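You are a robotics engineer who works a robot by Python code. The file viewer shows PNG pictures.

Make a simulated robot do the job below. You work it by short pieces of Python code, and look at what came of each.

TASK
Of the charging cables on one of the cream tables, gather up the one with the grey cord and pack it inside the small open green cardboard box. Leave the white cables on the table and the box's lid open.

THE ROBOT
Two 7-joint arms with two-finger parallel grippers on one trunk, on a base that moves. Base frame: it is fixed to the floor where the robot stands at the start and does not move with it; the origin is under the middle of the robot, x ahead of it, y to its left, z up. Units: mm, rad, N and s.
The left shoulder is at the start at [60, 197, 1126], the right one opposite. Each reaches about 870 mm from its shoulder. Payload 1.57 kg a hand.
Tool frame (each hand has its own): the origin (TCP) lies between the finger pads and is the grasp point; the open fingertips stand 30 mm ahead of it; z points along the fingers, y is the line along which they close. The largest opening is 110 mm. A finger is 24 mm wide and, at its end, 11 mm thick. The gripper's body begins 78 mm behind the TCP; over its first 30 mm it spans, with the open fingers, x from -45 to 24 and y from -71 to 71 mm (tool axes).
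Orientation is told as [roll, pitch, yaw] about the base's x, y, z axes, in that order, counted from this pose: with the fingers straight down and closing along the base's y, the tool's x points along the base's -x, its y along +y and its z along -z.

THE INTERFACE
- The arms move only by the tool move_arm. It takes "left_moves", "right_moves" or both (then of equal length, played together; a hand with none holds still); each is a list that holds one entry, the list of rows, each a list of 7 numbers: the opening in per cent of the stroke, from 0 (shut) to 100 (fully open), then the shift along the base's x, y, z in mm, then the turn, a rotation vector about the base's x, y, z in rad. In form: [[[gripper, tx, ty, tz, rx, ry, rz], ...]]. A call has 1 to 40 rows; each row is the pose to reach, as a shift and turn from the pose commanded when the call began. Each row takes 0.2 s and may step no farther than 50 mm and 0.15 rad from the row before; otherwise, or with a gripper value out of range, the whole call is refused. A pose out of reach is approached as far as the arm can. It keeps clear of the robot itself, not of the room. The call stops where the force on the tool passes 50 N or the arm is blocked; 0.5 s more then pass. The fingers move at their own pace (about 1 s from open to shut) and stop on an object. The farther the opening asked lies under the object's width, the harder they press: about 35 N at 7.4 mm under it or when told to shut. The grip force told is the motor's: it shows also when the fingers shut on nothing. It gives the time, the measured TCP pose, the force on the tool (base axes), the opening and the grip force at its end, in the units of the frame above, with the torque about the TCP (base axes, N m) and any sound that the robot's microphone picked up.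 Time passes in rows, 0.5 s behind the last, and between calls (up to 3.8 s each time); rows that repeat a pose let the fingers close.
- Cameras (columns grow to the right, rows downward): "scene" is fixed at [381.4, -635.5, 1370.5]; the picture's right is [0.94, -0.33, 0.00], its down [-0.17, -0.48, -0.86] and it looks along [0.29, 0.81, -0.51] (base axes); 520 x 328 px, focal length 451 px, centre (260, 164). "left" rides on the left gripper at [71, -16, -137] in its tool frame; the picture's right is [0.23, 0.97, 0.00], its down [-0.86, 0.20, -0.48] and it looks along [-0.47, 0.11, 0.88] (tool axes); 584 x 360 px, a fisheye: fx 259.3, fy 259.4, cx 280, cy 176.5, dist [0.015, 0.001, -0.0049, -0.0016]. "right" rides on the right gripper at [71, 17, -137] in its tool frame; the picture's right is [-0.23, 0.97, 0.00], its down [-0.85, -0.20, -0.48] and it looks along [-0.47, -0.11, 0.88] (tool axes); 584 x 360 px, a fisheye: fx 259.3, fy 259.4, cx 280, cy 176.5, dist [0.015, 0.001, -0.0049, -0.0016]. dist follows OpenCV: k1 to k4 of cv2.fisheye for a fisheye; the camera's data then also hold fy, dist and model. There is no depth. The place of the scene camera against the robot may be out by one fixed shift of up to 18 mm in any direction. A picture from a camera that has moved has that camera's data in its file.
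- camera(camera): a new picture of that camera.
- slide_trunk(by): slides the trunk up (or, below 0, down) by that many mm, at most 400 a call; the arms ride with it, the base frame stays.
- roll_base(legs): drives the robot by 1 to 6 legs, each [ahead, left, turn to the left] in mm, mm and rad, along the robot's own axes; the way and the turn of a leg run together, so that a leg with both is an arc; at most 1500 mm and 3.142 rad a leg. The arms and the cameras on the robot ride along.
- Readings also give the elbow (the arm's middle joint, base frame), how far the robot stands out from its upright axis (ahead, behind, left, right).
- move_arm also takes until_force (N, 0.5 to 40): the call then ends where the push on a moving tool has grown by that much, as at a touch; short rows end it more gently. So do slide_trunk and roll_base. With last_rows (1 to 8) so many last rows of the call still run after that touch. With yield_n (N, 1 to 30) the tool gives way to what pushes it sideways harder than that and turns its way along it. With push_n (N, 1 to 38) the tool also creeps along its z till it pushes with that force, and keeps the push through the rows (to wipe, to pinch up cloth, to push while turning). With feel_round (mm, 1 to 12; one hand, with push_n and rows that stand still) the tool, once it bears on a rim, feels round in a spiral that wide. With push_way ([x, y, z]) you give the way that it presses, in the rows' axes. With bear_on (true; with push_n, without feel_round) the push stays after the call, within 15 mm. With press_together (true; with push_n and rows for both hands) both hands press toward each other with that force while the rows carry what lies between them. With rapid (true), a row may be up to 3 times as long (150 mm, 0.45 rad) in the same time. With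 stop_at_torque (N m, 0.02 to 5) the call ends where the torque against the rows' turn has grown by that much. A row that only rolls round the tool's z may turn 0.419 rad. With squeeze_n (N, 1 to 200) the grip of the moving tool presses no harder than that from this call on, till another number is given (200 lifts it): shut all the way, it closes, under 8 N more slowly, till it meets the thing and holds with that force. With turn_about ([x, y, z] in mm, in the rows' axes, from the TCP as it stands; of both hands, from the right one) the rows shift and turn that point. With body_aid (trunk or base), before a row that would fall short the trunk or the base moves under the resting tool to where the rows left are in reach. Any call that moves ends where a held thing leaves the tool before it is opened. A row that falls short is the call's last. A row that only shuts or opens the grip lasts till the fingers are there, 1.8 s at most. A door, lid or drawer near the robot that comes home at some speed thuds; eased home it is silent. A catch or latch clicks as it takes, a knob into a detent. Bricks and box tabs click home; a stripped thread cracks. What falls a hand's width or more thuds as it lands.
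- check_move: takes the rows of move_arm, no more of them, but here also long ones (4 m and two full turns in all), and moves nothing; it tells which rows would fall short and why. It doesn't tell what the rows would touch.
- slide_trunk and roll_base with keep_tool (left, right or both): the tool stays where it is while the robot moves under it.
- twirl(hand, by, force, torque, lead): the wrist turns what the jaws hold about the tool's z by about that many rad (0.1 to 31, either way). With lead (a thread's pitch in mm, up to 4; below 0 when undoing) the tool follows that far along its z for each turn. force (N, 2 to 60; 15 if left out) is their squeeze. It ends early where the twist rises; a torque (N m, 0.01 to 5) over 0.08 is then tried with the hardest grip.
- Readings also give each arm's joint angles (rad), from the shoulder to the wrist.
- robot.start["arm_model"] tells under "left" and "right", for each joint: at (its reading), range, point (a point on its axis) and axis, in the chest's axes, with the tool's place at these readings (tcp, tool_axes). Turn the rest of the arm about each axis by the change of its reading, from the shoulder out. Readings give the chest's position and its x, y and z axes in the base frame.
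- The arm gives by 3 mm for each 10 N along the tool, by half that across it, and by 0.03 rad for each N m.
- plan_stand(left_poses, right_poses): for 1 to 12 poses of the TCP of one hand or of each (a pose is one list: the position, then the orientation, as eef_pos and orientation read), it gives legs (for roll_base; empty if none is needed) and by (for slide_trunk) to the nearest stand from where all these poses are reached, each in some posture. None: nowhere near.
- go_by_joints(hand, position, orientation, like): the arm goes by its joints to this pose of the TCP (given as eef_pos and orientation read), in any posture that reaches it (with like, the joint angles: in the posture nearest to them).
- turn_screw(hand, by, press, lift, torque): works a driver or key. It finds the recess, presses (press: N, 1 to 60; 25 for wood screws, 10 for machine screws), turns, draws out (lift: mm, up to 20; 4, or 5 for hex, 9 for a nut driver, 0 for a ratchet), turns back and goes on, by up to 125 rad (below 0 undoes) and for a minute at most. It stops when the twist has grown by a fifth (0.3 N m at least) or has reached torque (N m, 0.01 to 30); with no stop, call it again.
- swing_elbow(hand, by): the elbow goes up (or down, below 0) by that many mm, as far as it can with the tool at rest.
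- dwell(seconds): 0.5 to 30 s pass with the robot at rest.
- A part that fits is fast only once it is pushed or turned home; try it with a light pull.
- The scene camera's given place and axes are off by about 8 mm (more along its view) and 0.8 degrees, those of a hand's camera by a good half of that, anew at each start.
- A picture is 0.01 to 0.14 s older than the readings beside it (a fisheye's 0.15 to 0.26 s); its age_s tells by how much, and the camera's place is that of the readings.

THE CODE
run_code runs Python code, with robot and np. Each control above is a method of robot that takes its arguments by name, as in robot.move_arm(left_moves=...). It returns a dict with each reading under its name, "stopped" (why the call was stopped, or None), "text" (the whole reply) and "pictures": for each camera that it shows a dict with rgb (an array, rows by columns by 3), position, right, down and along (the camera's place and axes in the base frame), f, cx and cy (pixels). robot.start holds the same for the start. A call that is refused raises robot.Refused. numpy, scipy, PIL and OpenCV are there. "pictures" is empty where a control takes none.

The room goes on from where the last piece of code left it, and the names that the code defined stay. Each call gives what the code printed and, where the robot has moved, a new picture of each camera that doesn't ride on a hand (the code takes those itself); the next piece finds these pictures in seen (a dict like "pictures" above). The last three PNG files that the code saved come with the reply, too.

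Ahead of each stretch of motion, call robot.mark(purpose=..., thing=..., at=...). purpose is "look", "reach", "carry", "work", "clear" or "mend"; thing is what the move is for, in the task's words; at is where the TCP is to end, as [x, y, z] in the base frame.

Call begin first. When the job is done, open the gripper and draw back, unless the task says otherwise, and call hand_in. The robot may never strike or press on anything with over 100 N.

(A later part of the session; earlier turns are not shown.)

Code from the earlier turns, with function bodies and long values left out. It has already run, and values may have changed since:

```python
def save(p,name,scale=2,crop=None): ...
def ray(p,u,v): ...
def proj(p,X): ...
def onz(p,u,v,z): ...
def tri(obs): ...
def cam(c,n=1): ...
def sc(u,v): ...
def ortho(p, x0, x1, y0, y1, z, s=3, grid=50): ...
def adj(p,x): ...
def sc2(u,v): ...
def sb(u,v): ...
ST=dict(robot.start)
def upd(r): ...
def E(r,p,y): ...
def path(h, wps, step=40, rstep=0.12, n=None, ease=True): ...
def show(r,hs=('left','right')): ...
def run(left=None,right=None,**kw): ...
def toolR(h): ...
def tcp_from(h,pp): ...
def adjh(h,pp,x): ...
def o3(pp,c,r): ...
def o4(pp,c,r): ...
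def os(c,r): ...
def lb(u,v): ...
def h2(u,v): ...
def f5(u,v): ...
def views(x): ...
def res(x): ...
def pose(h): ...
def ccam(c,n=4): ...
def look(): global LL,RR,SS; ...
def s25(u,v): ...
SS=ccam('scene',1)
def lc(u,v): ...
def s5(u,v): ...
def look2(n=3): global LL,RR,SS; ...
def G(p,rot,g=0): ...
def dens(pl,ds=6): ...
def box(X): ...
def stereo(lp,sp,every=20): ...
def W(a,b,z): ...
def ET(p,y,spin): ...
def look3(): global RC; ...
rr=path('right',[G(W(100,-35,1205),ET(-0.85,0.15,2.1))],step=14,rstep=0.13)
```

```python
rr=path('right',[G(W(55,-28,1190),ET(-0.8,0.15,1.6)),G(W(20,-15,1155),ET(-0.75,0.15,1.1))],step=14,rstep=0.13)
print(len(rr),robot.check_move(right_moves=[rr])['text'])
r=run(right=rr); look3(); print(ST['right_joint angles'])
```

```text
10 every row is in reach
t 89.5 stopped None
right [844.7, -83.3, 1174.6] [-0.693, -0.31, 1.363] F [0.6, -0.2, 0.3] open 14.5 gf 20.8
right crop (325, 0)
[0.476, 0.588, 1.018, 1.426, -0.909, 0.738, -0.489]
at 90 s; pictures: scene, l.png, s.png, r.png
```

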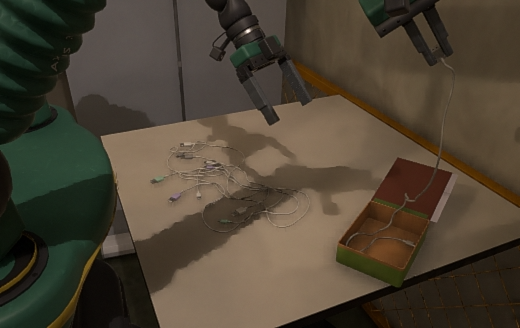

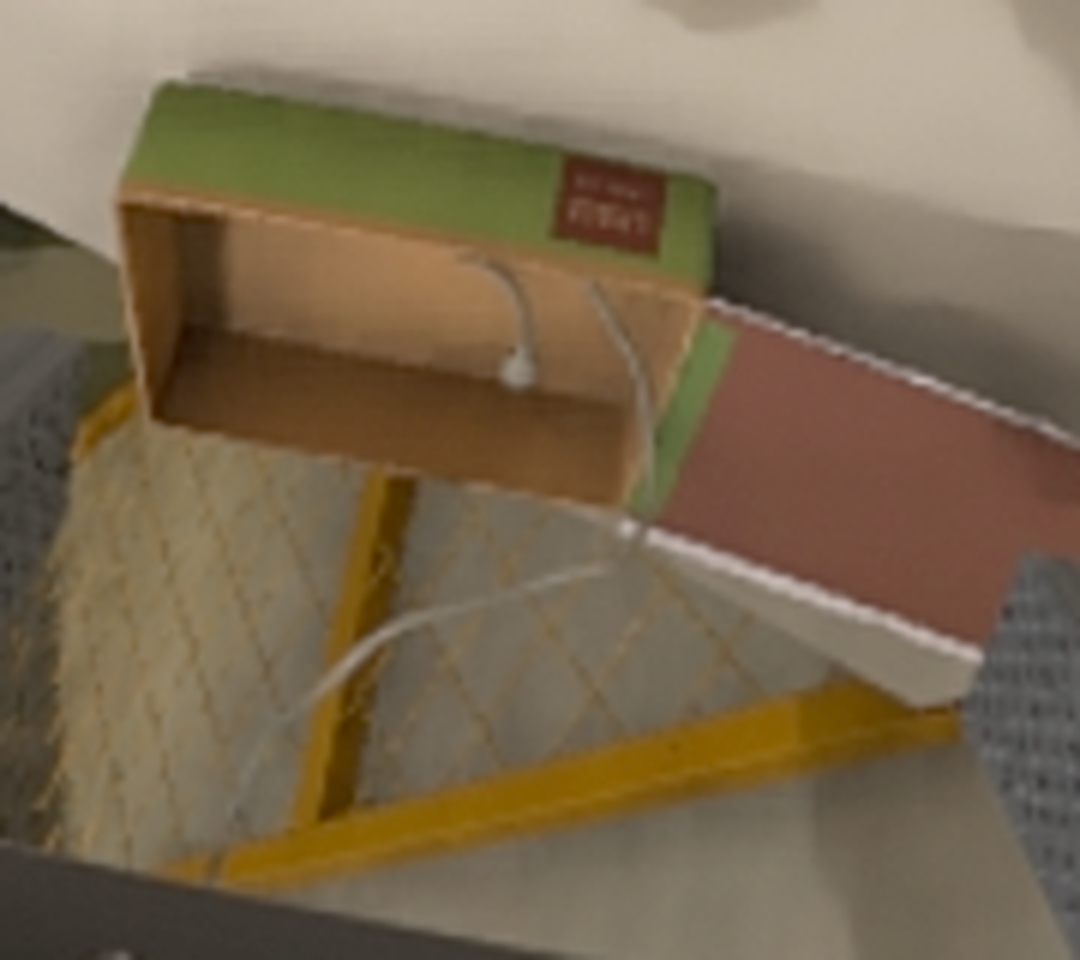

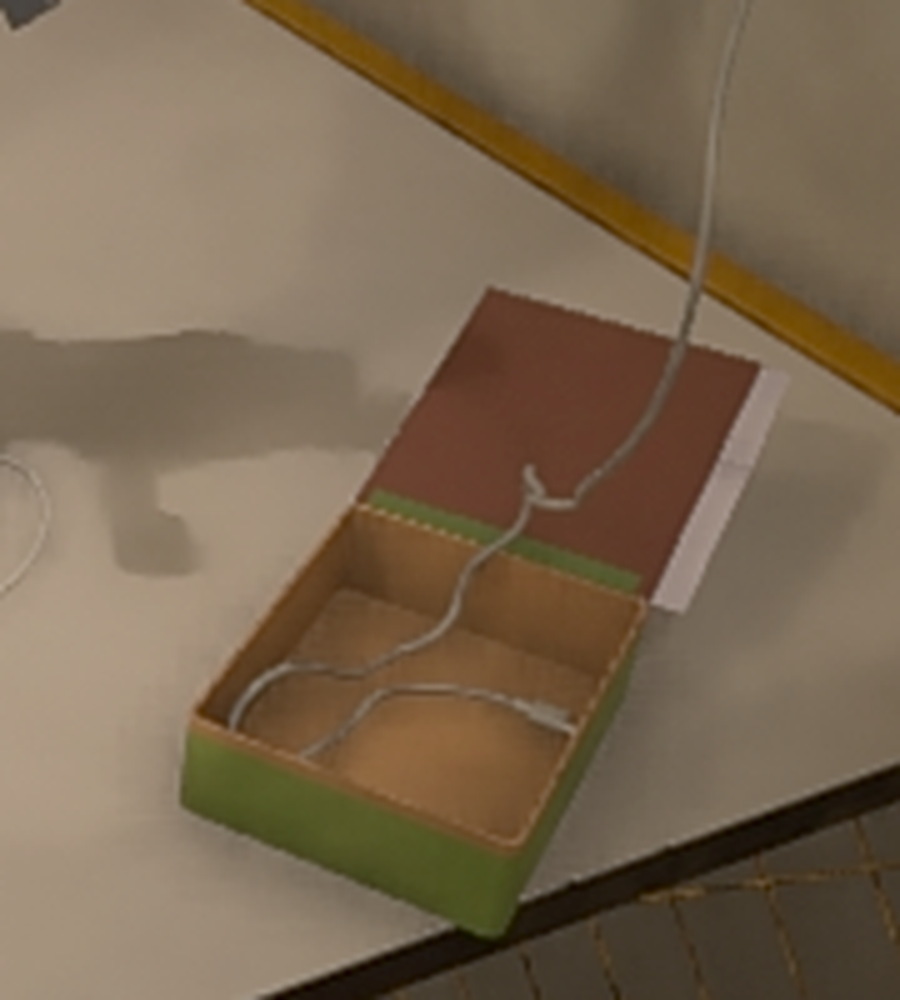

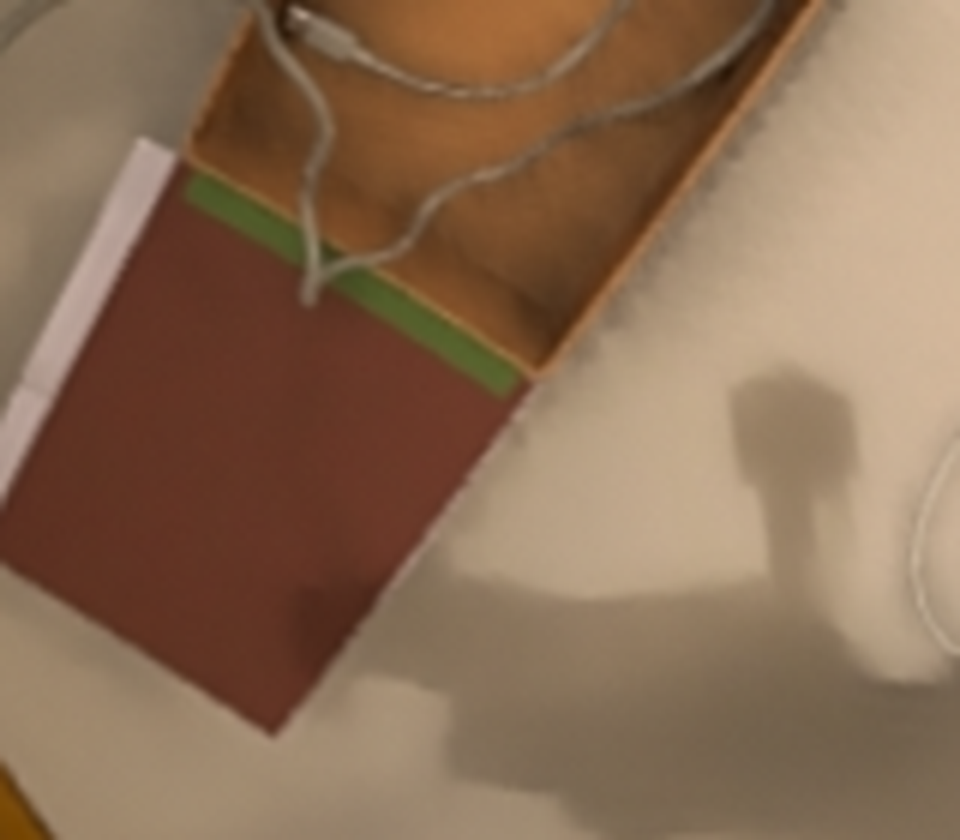

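```python
stereo([(590,288),(620,335),(643,385),(652,450),(652,515),(620,560),(560,578),(490,600),(410,622),(360,655),(315,700),(265,745),(235,815),(212,878)],
       [(450,622),(462,580),(490,552),(522,522),(530,490),(530,468),(537,495),(555,505),(575,500),(590,477),(635,440),(670,380),(697,280),(712,170)],15)
print(box(onz(SS,*s5(270,672),800)),box(onz(SS,*s5(233,722),800)))
```

```text
[879. -38. 780.] box [58. 11.] 12.8
[888. -34. 791.] box [68.  8.] 1.1
[898. -32. 805.] box [76.  5.] 0.8
[906. -35. 818.] box [81. -3.] 0.5
[912. -37. 832.] box [84. -8.] 0.0
[910. -39. 847.] box [81. -9.] 0.6
[903. -48. 858.] box [ 70. -11.] 0.2
[894. -60. 865.] box [ 56. -15.] 0.2
[885. -71. 872.] box [ 42. -19.] 0.5
[876. -83. 878.] box [ 28. -23.] 1.5
[867. -92. 887.] box [ 15. -25.] 1.7
[ 865. -107.  893.] box [  5. -35.] 0.2
[ 861. -119.  904.] box [ -5. -43.] 0.8
[ 856. -128.  917.] box [-15. -47.] 0.2
[ 856. -136.  931.] box [-20. -53.] 0.1
[ 857. -144.  946.] box [-24. -60.] 0.2
[-27.73  50.56 800.  ] [-62.5   50.68 800.  ]
at 90 s; pictures: none, as the robot has not moved
```

```python
rr=path('right',[G(W(-85,-50,1140),ET(-0.6,0.15,0.0))],step=14,rstep=0.13)
print(len(rr),robot.check_move(right_moves=[rr])['text'])
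r=run(right=rr); look3(); print(ST['right_joint angles'])
```

```text
11 every row is in reach
t 92.2 stopped None
right [783.2, -175.5, 1161.7] [-0.006, -0.603, 0.15] F [0.2, -0.6, -0.6] open 14.5 gf 21.1
right crop (227, 0)
[0.761, 0.391, 0.986, 1.607, -0.452, 0.73, 0.194]
at 92 s; pictures: scene, l.png, s.png, r.png
```

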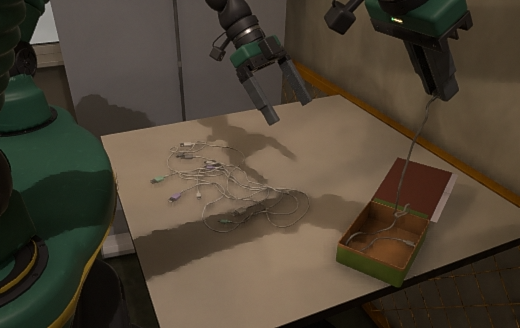

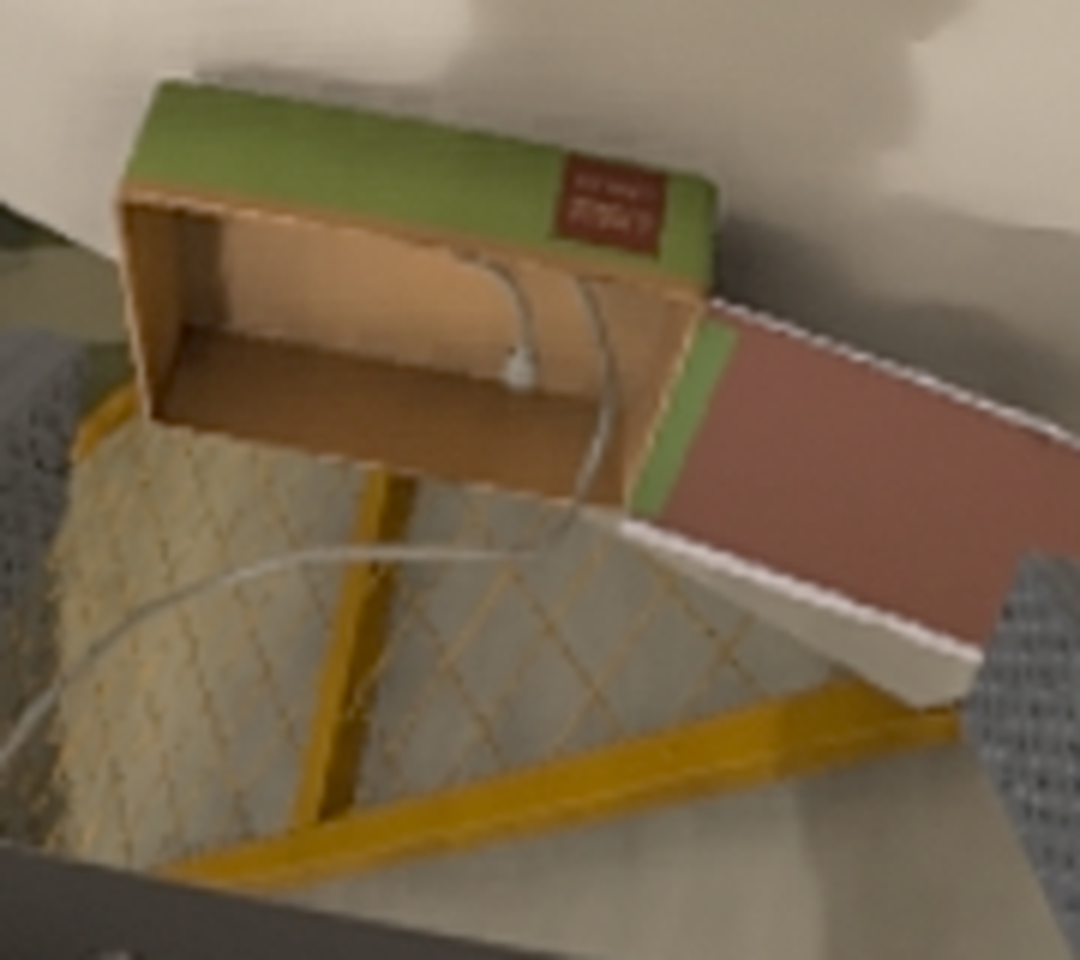

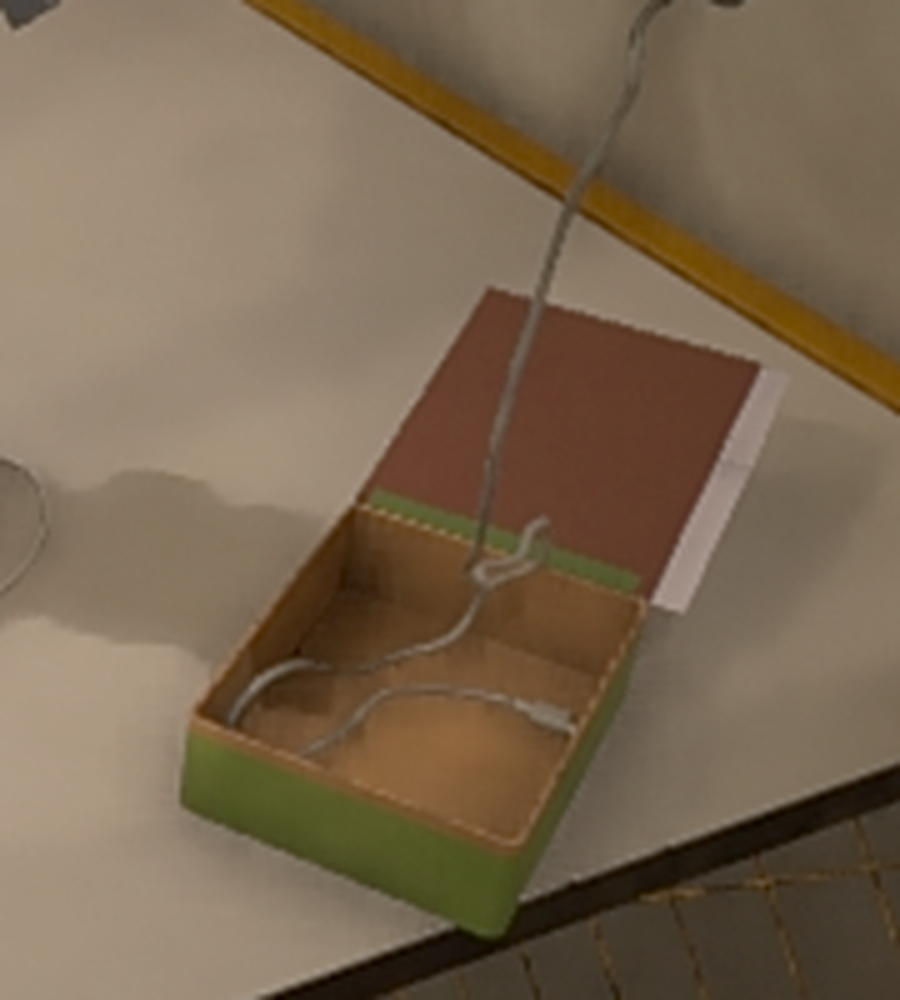

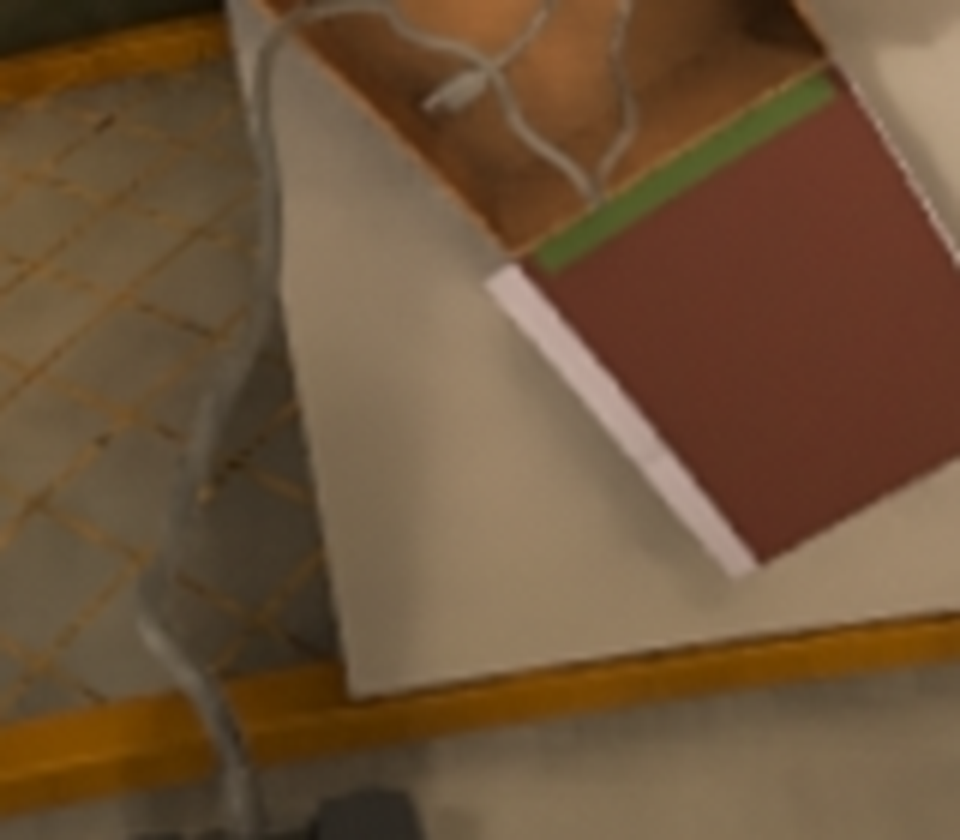

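```python
stereo([(582,285),(600,335),(610,390),(598,450),(578,510),(545,545),(500,556),(410,553),(320,555),(250,570),(180,595),(120,630),(60,685),(5,755)],
       [(458,630),(478,598),(495,580),(530,565),(545,545),(545,520),(530,535),(522,555),(495,568),(478,578),(475,565),(485,510),(500,420),(520,350),(550,250)],15)
```

```text
[880. -42. 777.] box [56.  7.] 14.8
[888. -43. 790.] box [62.  1.] 0.4
[895. -45. 804.] box [66. -4.] 0.1
[901. -53. 817.] box [ 66. -15.] 0.1
[904. -60. 830.] box [ 64. -22.] 0.3
[899. -66. 844.] box [ 57. -23.] 0.8
[889. -72. 853.] box [ 45. -22.] 0.4
[877. -82. 857.] box [ 29. -23.] 0.5
[864. -93. 860.] box [ 13. -24.] 0.5
[ 850. -100.  864.] box [ -3. -21.] 0.9
[ 838. -109.  870.] box [-18. -20.] 0.4
[ 826. -117.  878.] box [-32. -20.] 1.4
[ 817. -127.  887.] box [-45. -23.] 3.3
[ 809. -137.  896.] box [-58. -26.] 3.0
[ 801. -147.  906.] box [-70. -29.] 0.4
[ 795. -153.  920.] box [-79. -30.] 0.2
[ 790. -159.  934.] box [-86. -31.] 0.1
at 92 s; pictures: none, as the robot has not moved
```

```python
rr=path('right',[G(W(-90,-55,1070),ET(-0.5,0.15,-0.8))],step=14,rstep=0.13)
print(len(rr),robot.check_move(right_moves=[rr])['text'])
r=run(right=rr); look3(); print(ST['right_joint angles'])
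```

```text
9 every row is in reach
t 94.6 stopped None
right [789.0, -181.3, 1094.1] [0.379, -0.344, -0.715] F [-0.6, 0.5, 0.4] open 14.5 gf 20.9
right crop (178, 0)
[0.541, 0.456, 0.705, 1.616, -0.377, 0.681, 0.922]
at 95 s; pictures: scene, l.png, s.png, r.png
```

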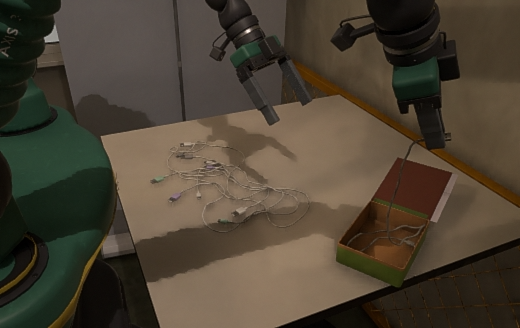

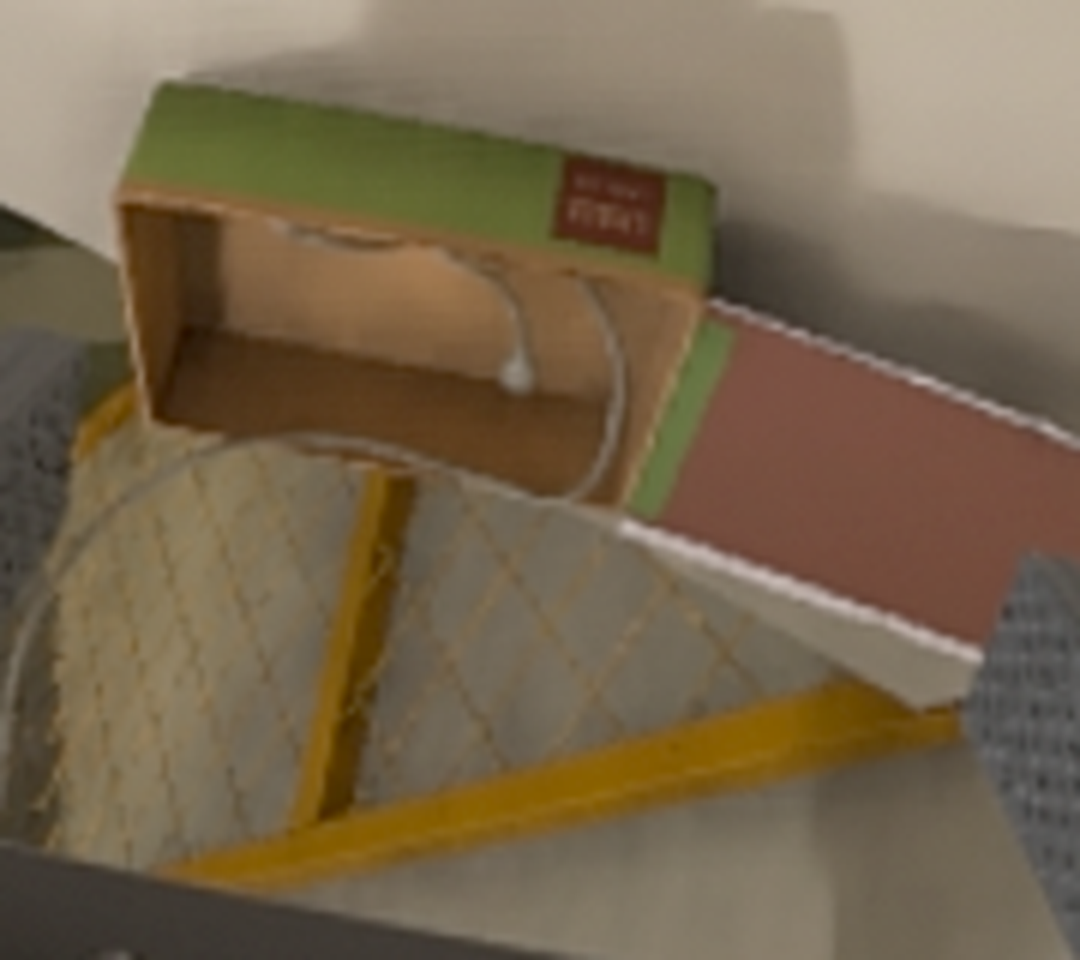

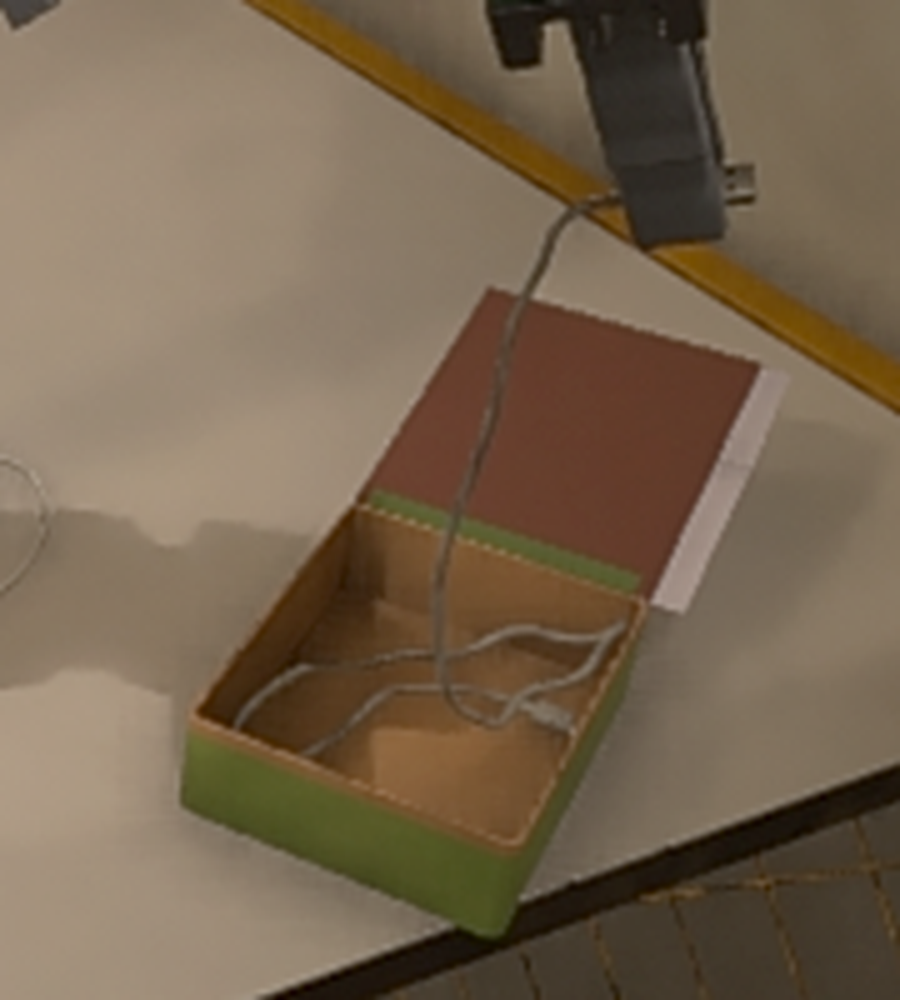

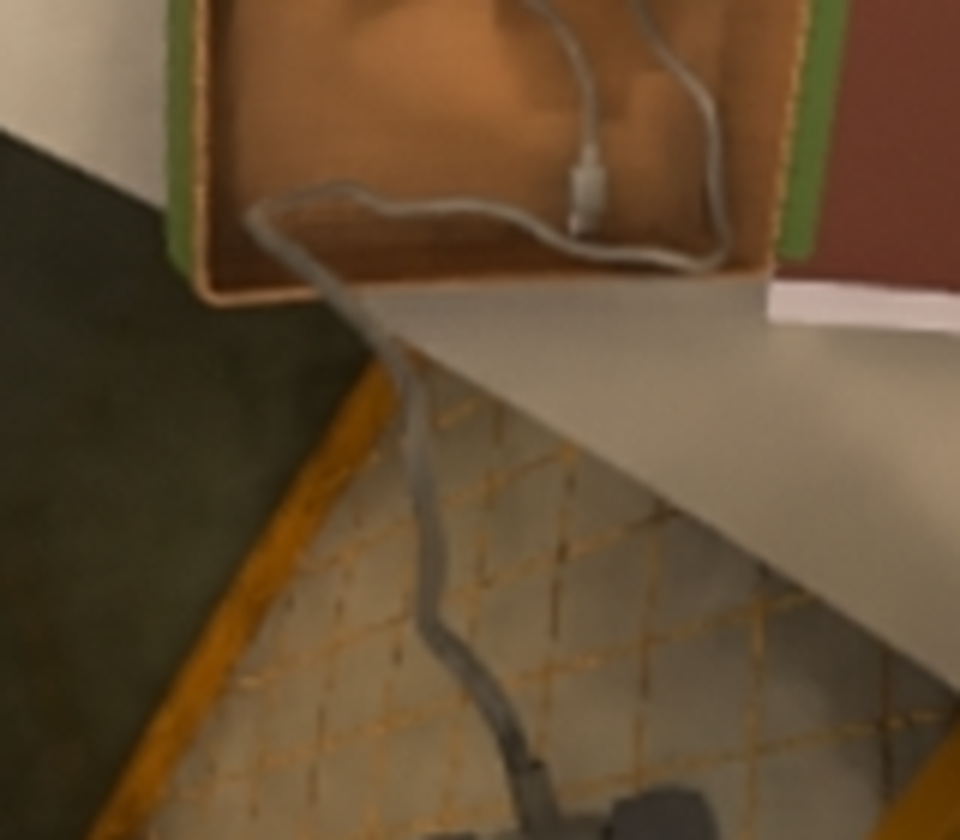

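```python
stereo([(582,283),(610,335),(620,400),(608,460),(575,497),(535,500),(470,480),(400,452),(325,438),(250,444),(180,468),(120,505),(70,555),(30,620),(8,720)],
       [(470,650),(505,632),(530,629),(590,638),(622,626),(603,640),(585,672),(555,686),(522,695),(505,722),(470,716),(445,690),(438,620),(450,540),(475,460)],15)
```

```text
[884. -48. 771.] box [55.  0.] 13.4
[897. -50. 780.] box [65. -9.] 0.2
[909. -57. 787.] box [ 70. -22.] 0.7
[920. -69. 790.] box [ 72. -38.] 0.2
[928. -79. 798.] box [ 72. -51.] 0.9
[924. -89. 809.] box [ 63. -57.] 1.4
[911. -98. 814.] box [ 47. -56.] 1.1
[ 898. -106.  813.] box [ 31. -54.] 0.8
[ 882. -112.  812.] box [ 15. -50.] 0.4
[ 865. -115.  814.] box [ -0. -42.] 0.9
[ 851. -122.  816.] box [-15. -39.] 0.6
[ 839. -131.  819.] box [-30. -39.] 0.2
[ 826. -133.  827.] box [-42. -33.] 0.1
[ 815. -135.  837.] box [-52. -28.] 0.5
[ 804. -139.  848.] box [-63. -24.] 1.9
[ 796. -149.  859.] box [-76. -28.] 1.2
[ 790. -154.  872.] box [-83. -27.] 0.3
[ 785. -157.  886.] box [-89. -27.] 0.3
[ 781. -157.  902.] box [-92. -24.] 0.2
[ 781. -156.  919.] box [-92. -24.] 0.6
[ 782. -155.  934.] box [-90. -24.] 0.0
at 95 s; pictures: none, as the robot has not moved
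```

```python
rr=path('right',[G(W(-60,-30,1052),ET(-0.45,0.15,-1.3)),G(W(-35,-5,1020),ET(-0.42,0.15,-1.8))],step=14,rstep=0.13)
print(len(rr),robot.check_move(right_moves=[rr])['text'])
r=run(right=rr); look3(); print(ST['right_joint angles'])
```

```text
10 every row is in reach
t 97.2 stopped None
right [803.5, -107.6, 1047.5] [0.405, 0.094, -1.631] F [0.2, -0.2, -0.1] open 14.6 gf 20.8
right crop (152, 32)
[0.131, 0.572, 0.4, 1.482, -0.333, 0.723, 2.026]
at 97 s; pictures: scene, l.png, s.png, r.png
```

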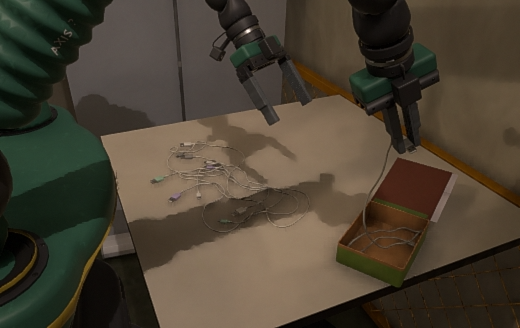

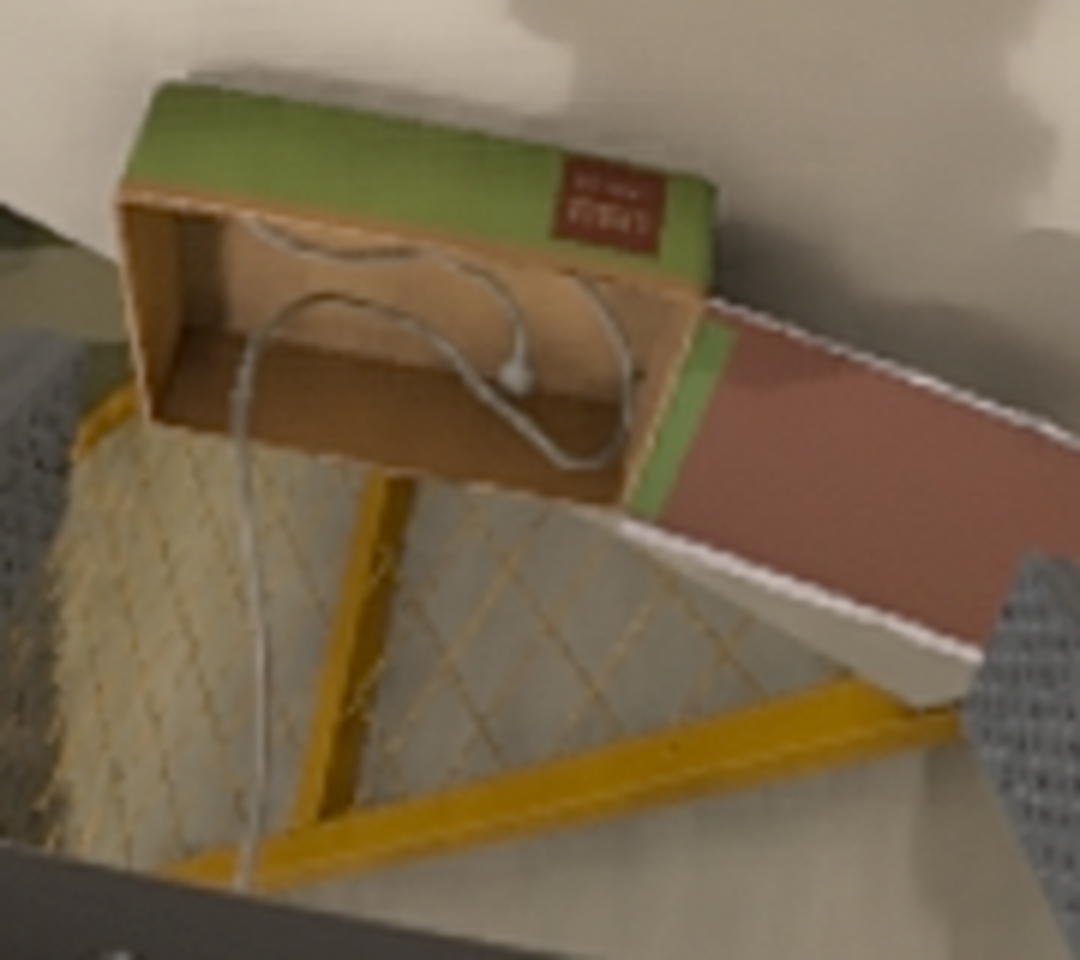

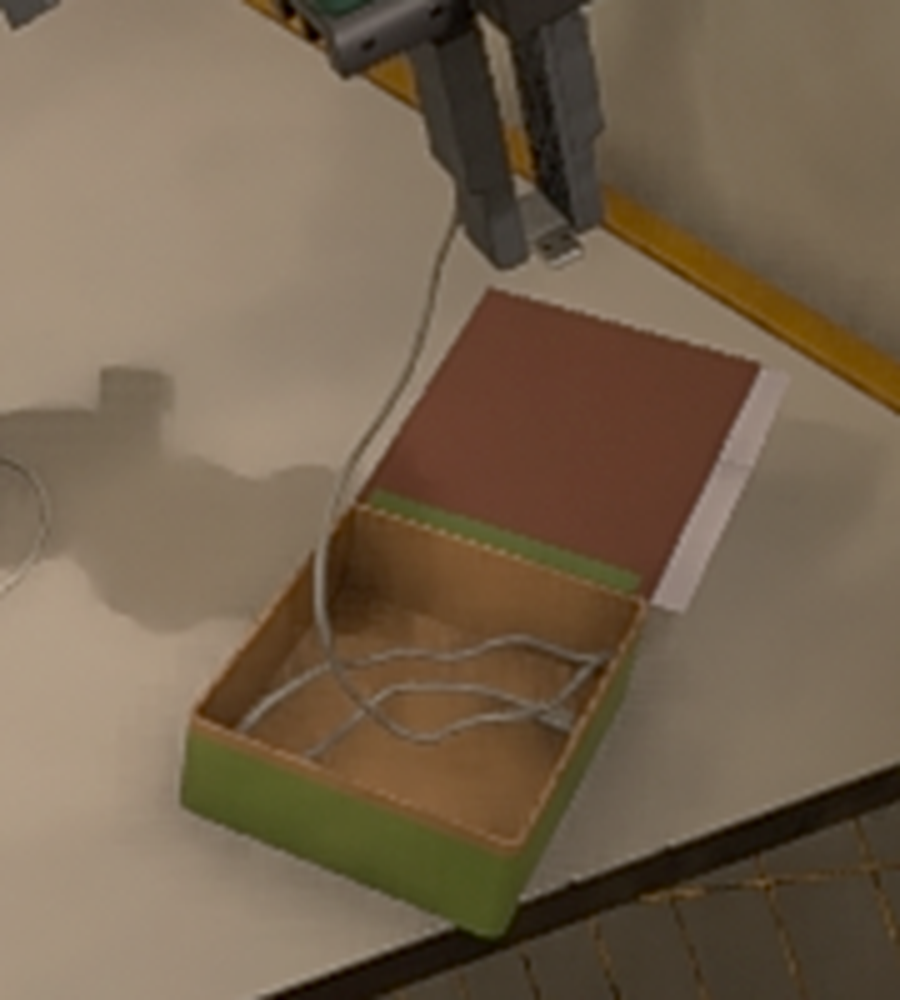

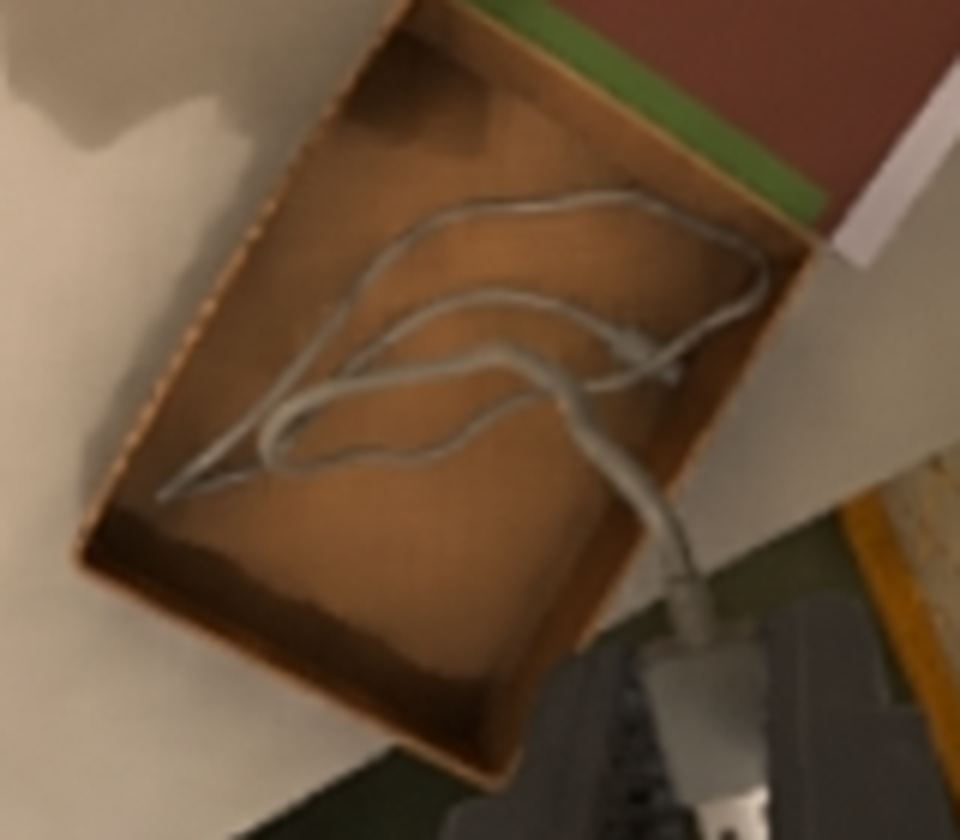

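```python
stereo([(575,275),(605,315),(625,370),(625,425),(600,462),(565,462),(520,420),(470,375),(420,328),(370,305),(320,298),(275,318),(248,355),(238,420),(250,530),(262,650),(260,790),(243,885)],
       [(455,656),(490,645),(525,640),(570,654),(602,660),(585,672),(565,698),(520,716),(470,722),(440,738),(410,737),(370,712),(335,665),(320,600),(328,520),(355,455),(405,375),(430,300),(458,210)],15)
```

```text
[879. -47. 769.] box [52.  4.] 10.4
[895. -48. 775.] box [64. -7.] 0.6
[909. -55. 780.] box [ 72. -21.] 0.7
[921. -66. 778.] box [ 74. -37.] 0.7
[930. -77. 783.] box [ 75. -51.] 3.7
[923. -86. 793.] box [ 64. -54.] 7.7
[908. -93. 793.] box [ 48. -50.] 0.5
[895. -97. 786.] box [ 34. -46.] 0.8
[878. -97. 783.] box [ 22. -35.] 1.0
[863. -94. 783.] box [ 11. -24.] 0.9
[846. -95. 781.] box [ -3. -14.] 0.0
[830. -95. 785.] box [-16.  -5.] 0.6
[817. -90. 793.] box [-23.   6.] 0.3
[806. -92. 804.] box [-33.  12.] 2.0
[798. -88. 819.] box [-38.  20.] 1.2
[793. -85. 833.] box [-40.  26.] 0.4
[791. -79. 849.] box [-37.  32.] 0.4
[792. -75. 865.] box [-34.  34.] 0.4
[795. -70. 879.] box [-29.  36.] 0.8
[801. -69. 894.] box [-24.  34.] 0.2
[806. -68. 909.] box [-19.  31.] 0.1
[813. -70. 924.] box [-14.  26.] 0.4
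[818. -72. 940.] box [-11.  21.] 0.3
[821. -71. 955.] box [-8. 20.] 0.2
[823. -72. 971.] box [-8. 18.] 0.9
at 97 s; pictures: none, as the robot has not moved
```

```python
rr=path('right',[G(W(-5,-15,990),ET(-0.38,0.15,-2.1)),G(W(15,-40,945),ET(-0.35,0.15,-2.45))],step=14,rstep=0.13)
print(len(rr),robot.check_move(right_moves=[rr])['text'])
r=run(right=rr); look3(); print(ST['right_joint angles']); save(RR,'r.png',3,(100,0,420,240))
```

```text
10 every row is in reach
t 99.6 stopped None
right [865.5, -108.0, 970.5] [0.23, 0.26, -2.269] F [0.1, -0.1, -0.5] open 14.6 gf 21.3
right crop (147, 85)
[-0.028, 0.895, 0.202, 1.108, -0.218, 0.803, 2.555]
at 100 s; pictures: scene, l.png, s.png, r.png
```

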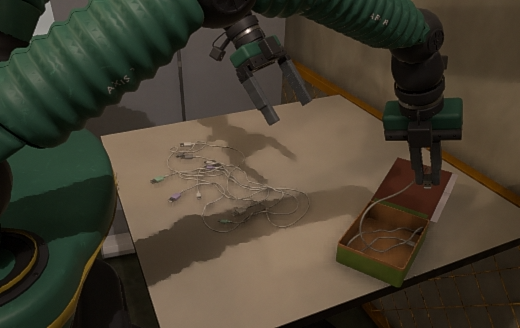

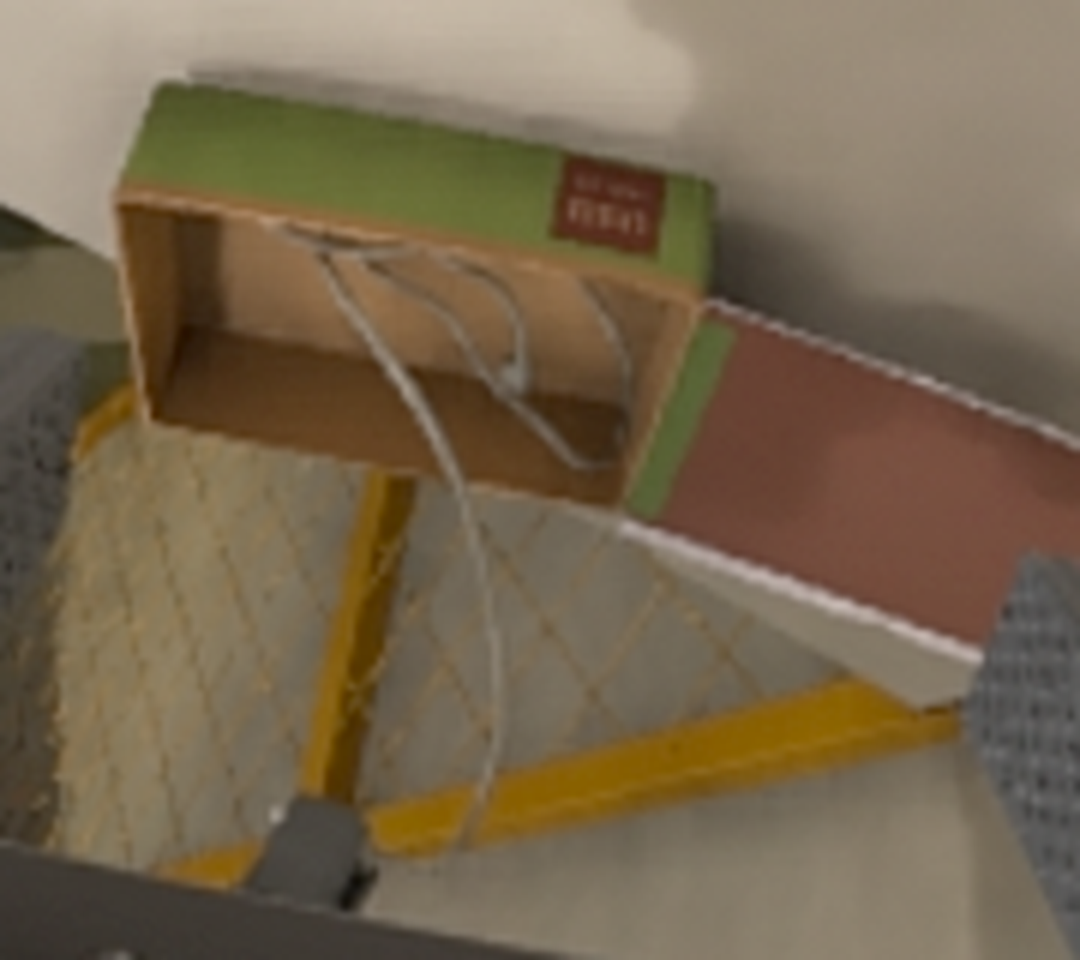

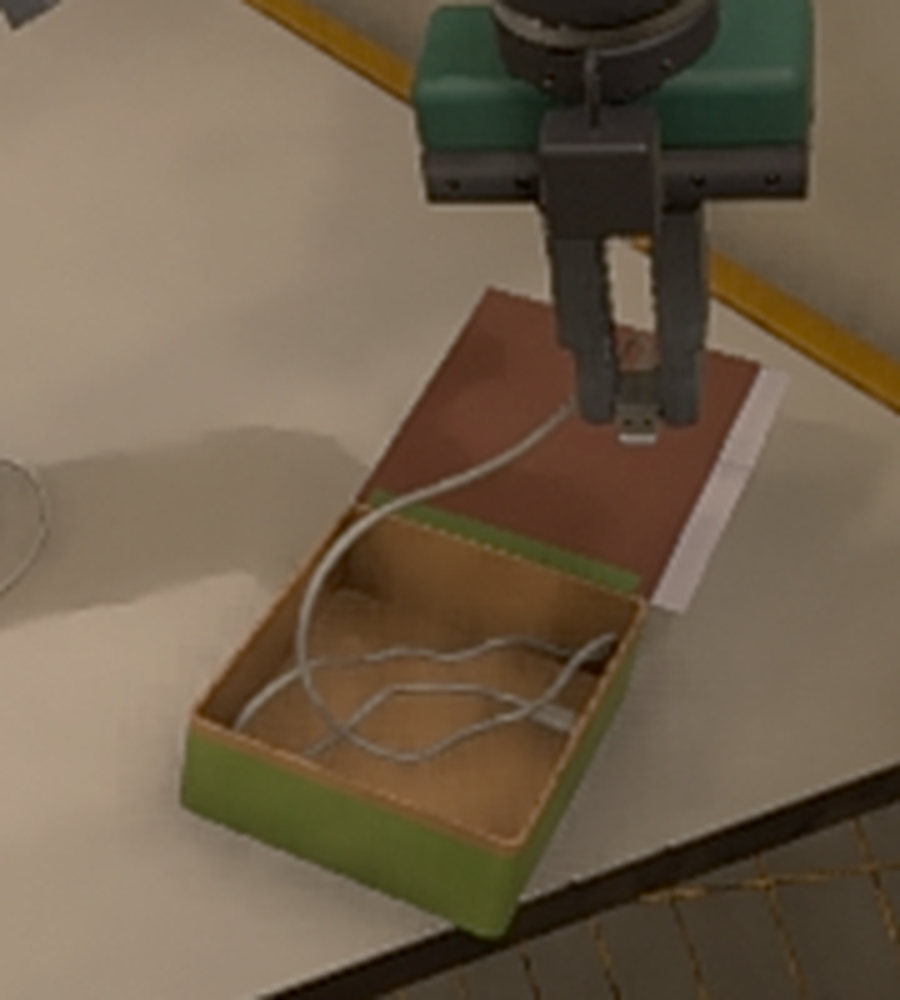

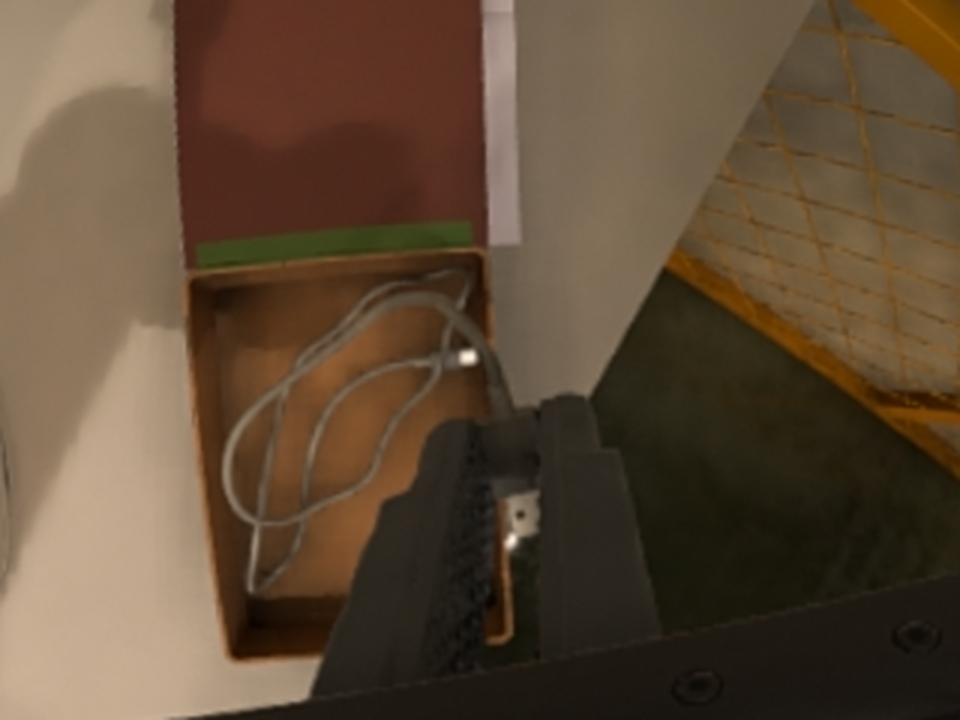

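```python
rr=path('right',[G(W(8,-42,865),ET(-0.28,0.15,-2.8))],step=14,rstep=0.13)
print(len(rr),robot.check_move(right_moves=[rr])['text'])
r=run(right=rr); look3(); print(ST['right_joint angles']); save(RR,'r.png',3,(80,0,400,240))
```

```text
8 every row is in reach
t 101.8 stopped None
right [864.6, -115.5, 891.4] [0.091, 0.262, -2.634] F [-0.8, 0.5, -0.2] open 14.6 gf 20.9
right crop (153, 99)
[-0.044, 1.061, 0.152, 1.028, -0.162, 0.782, 2.85]
at 102 s; pictures: scene, l.png, s.png, r.png
```

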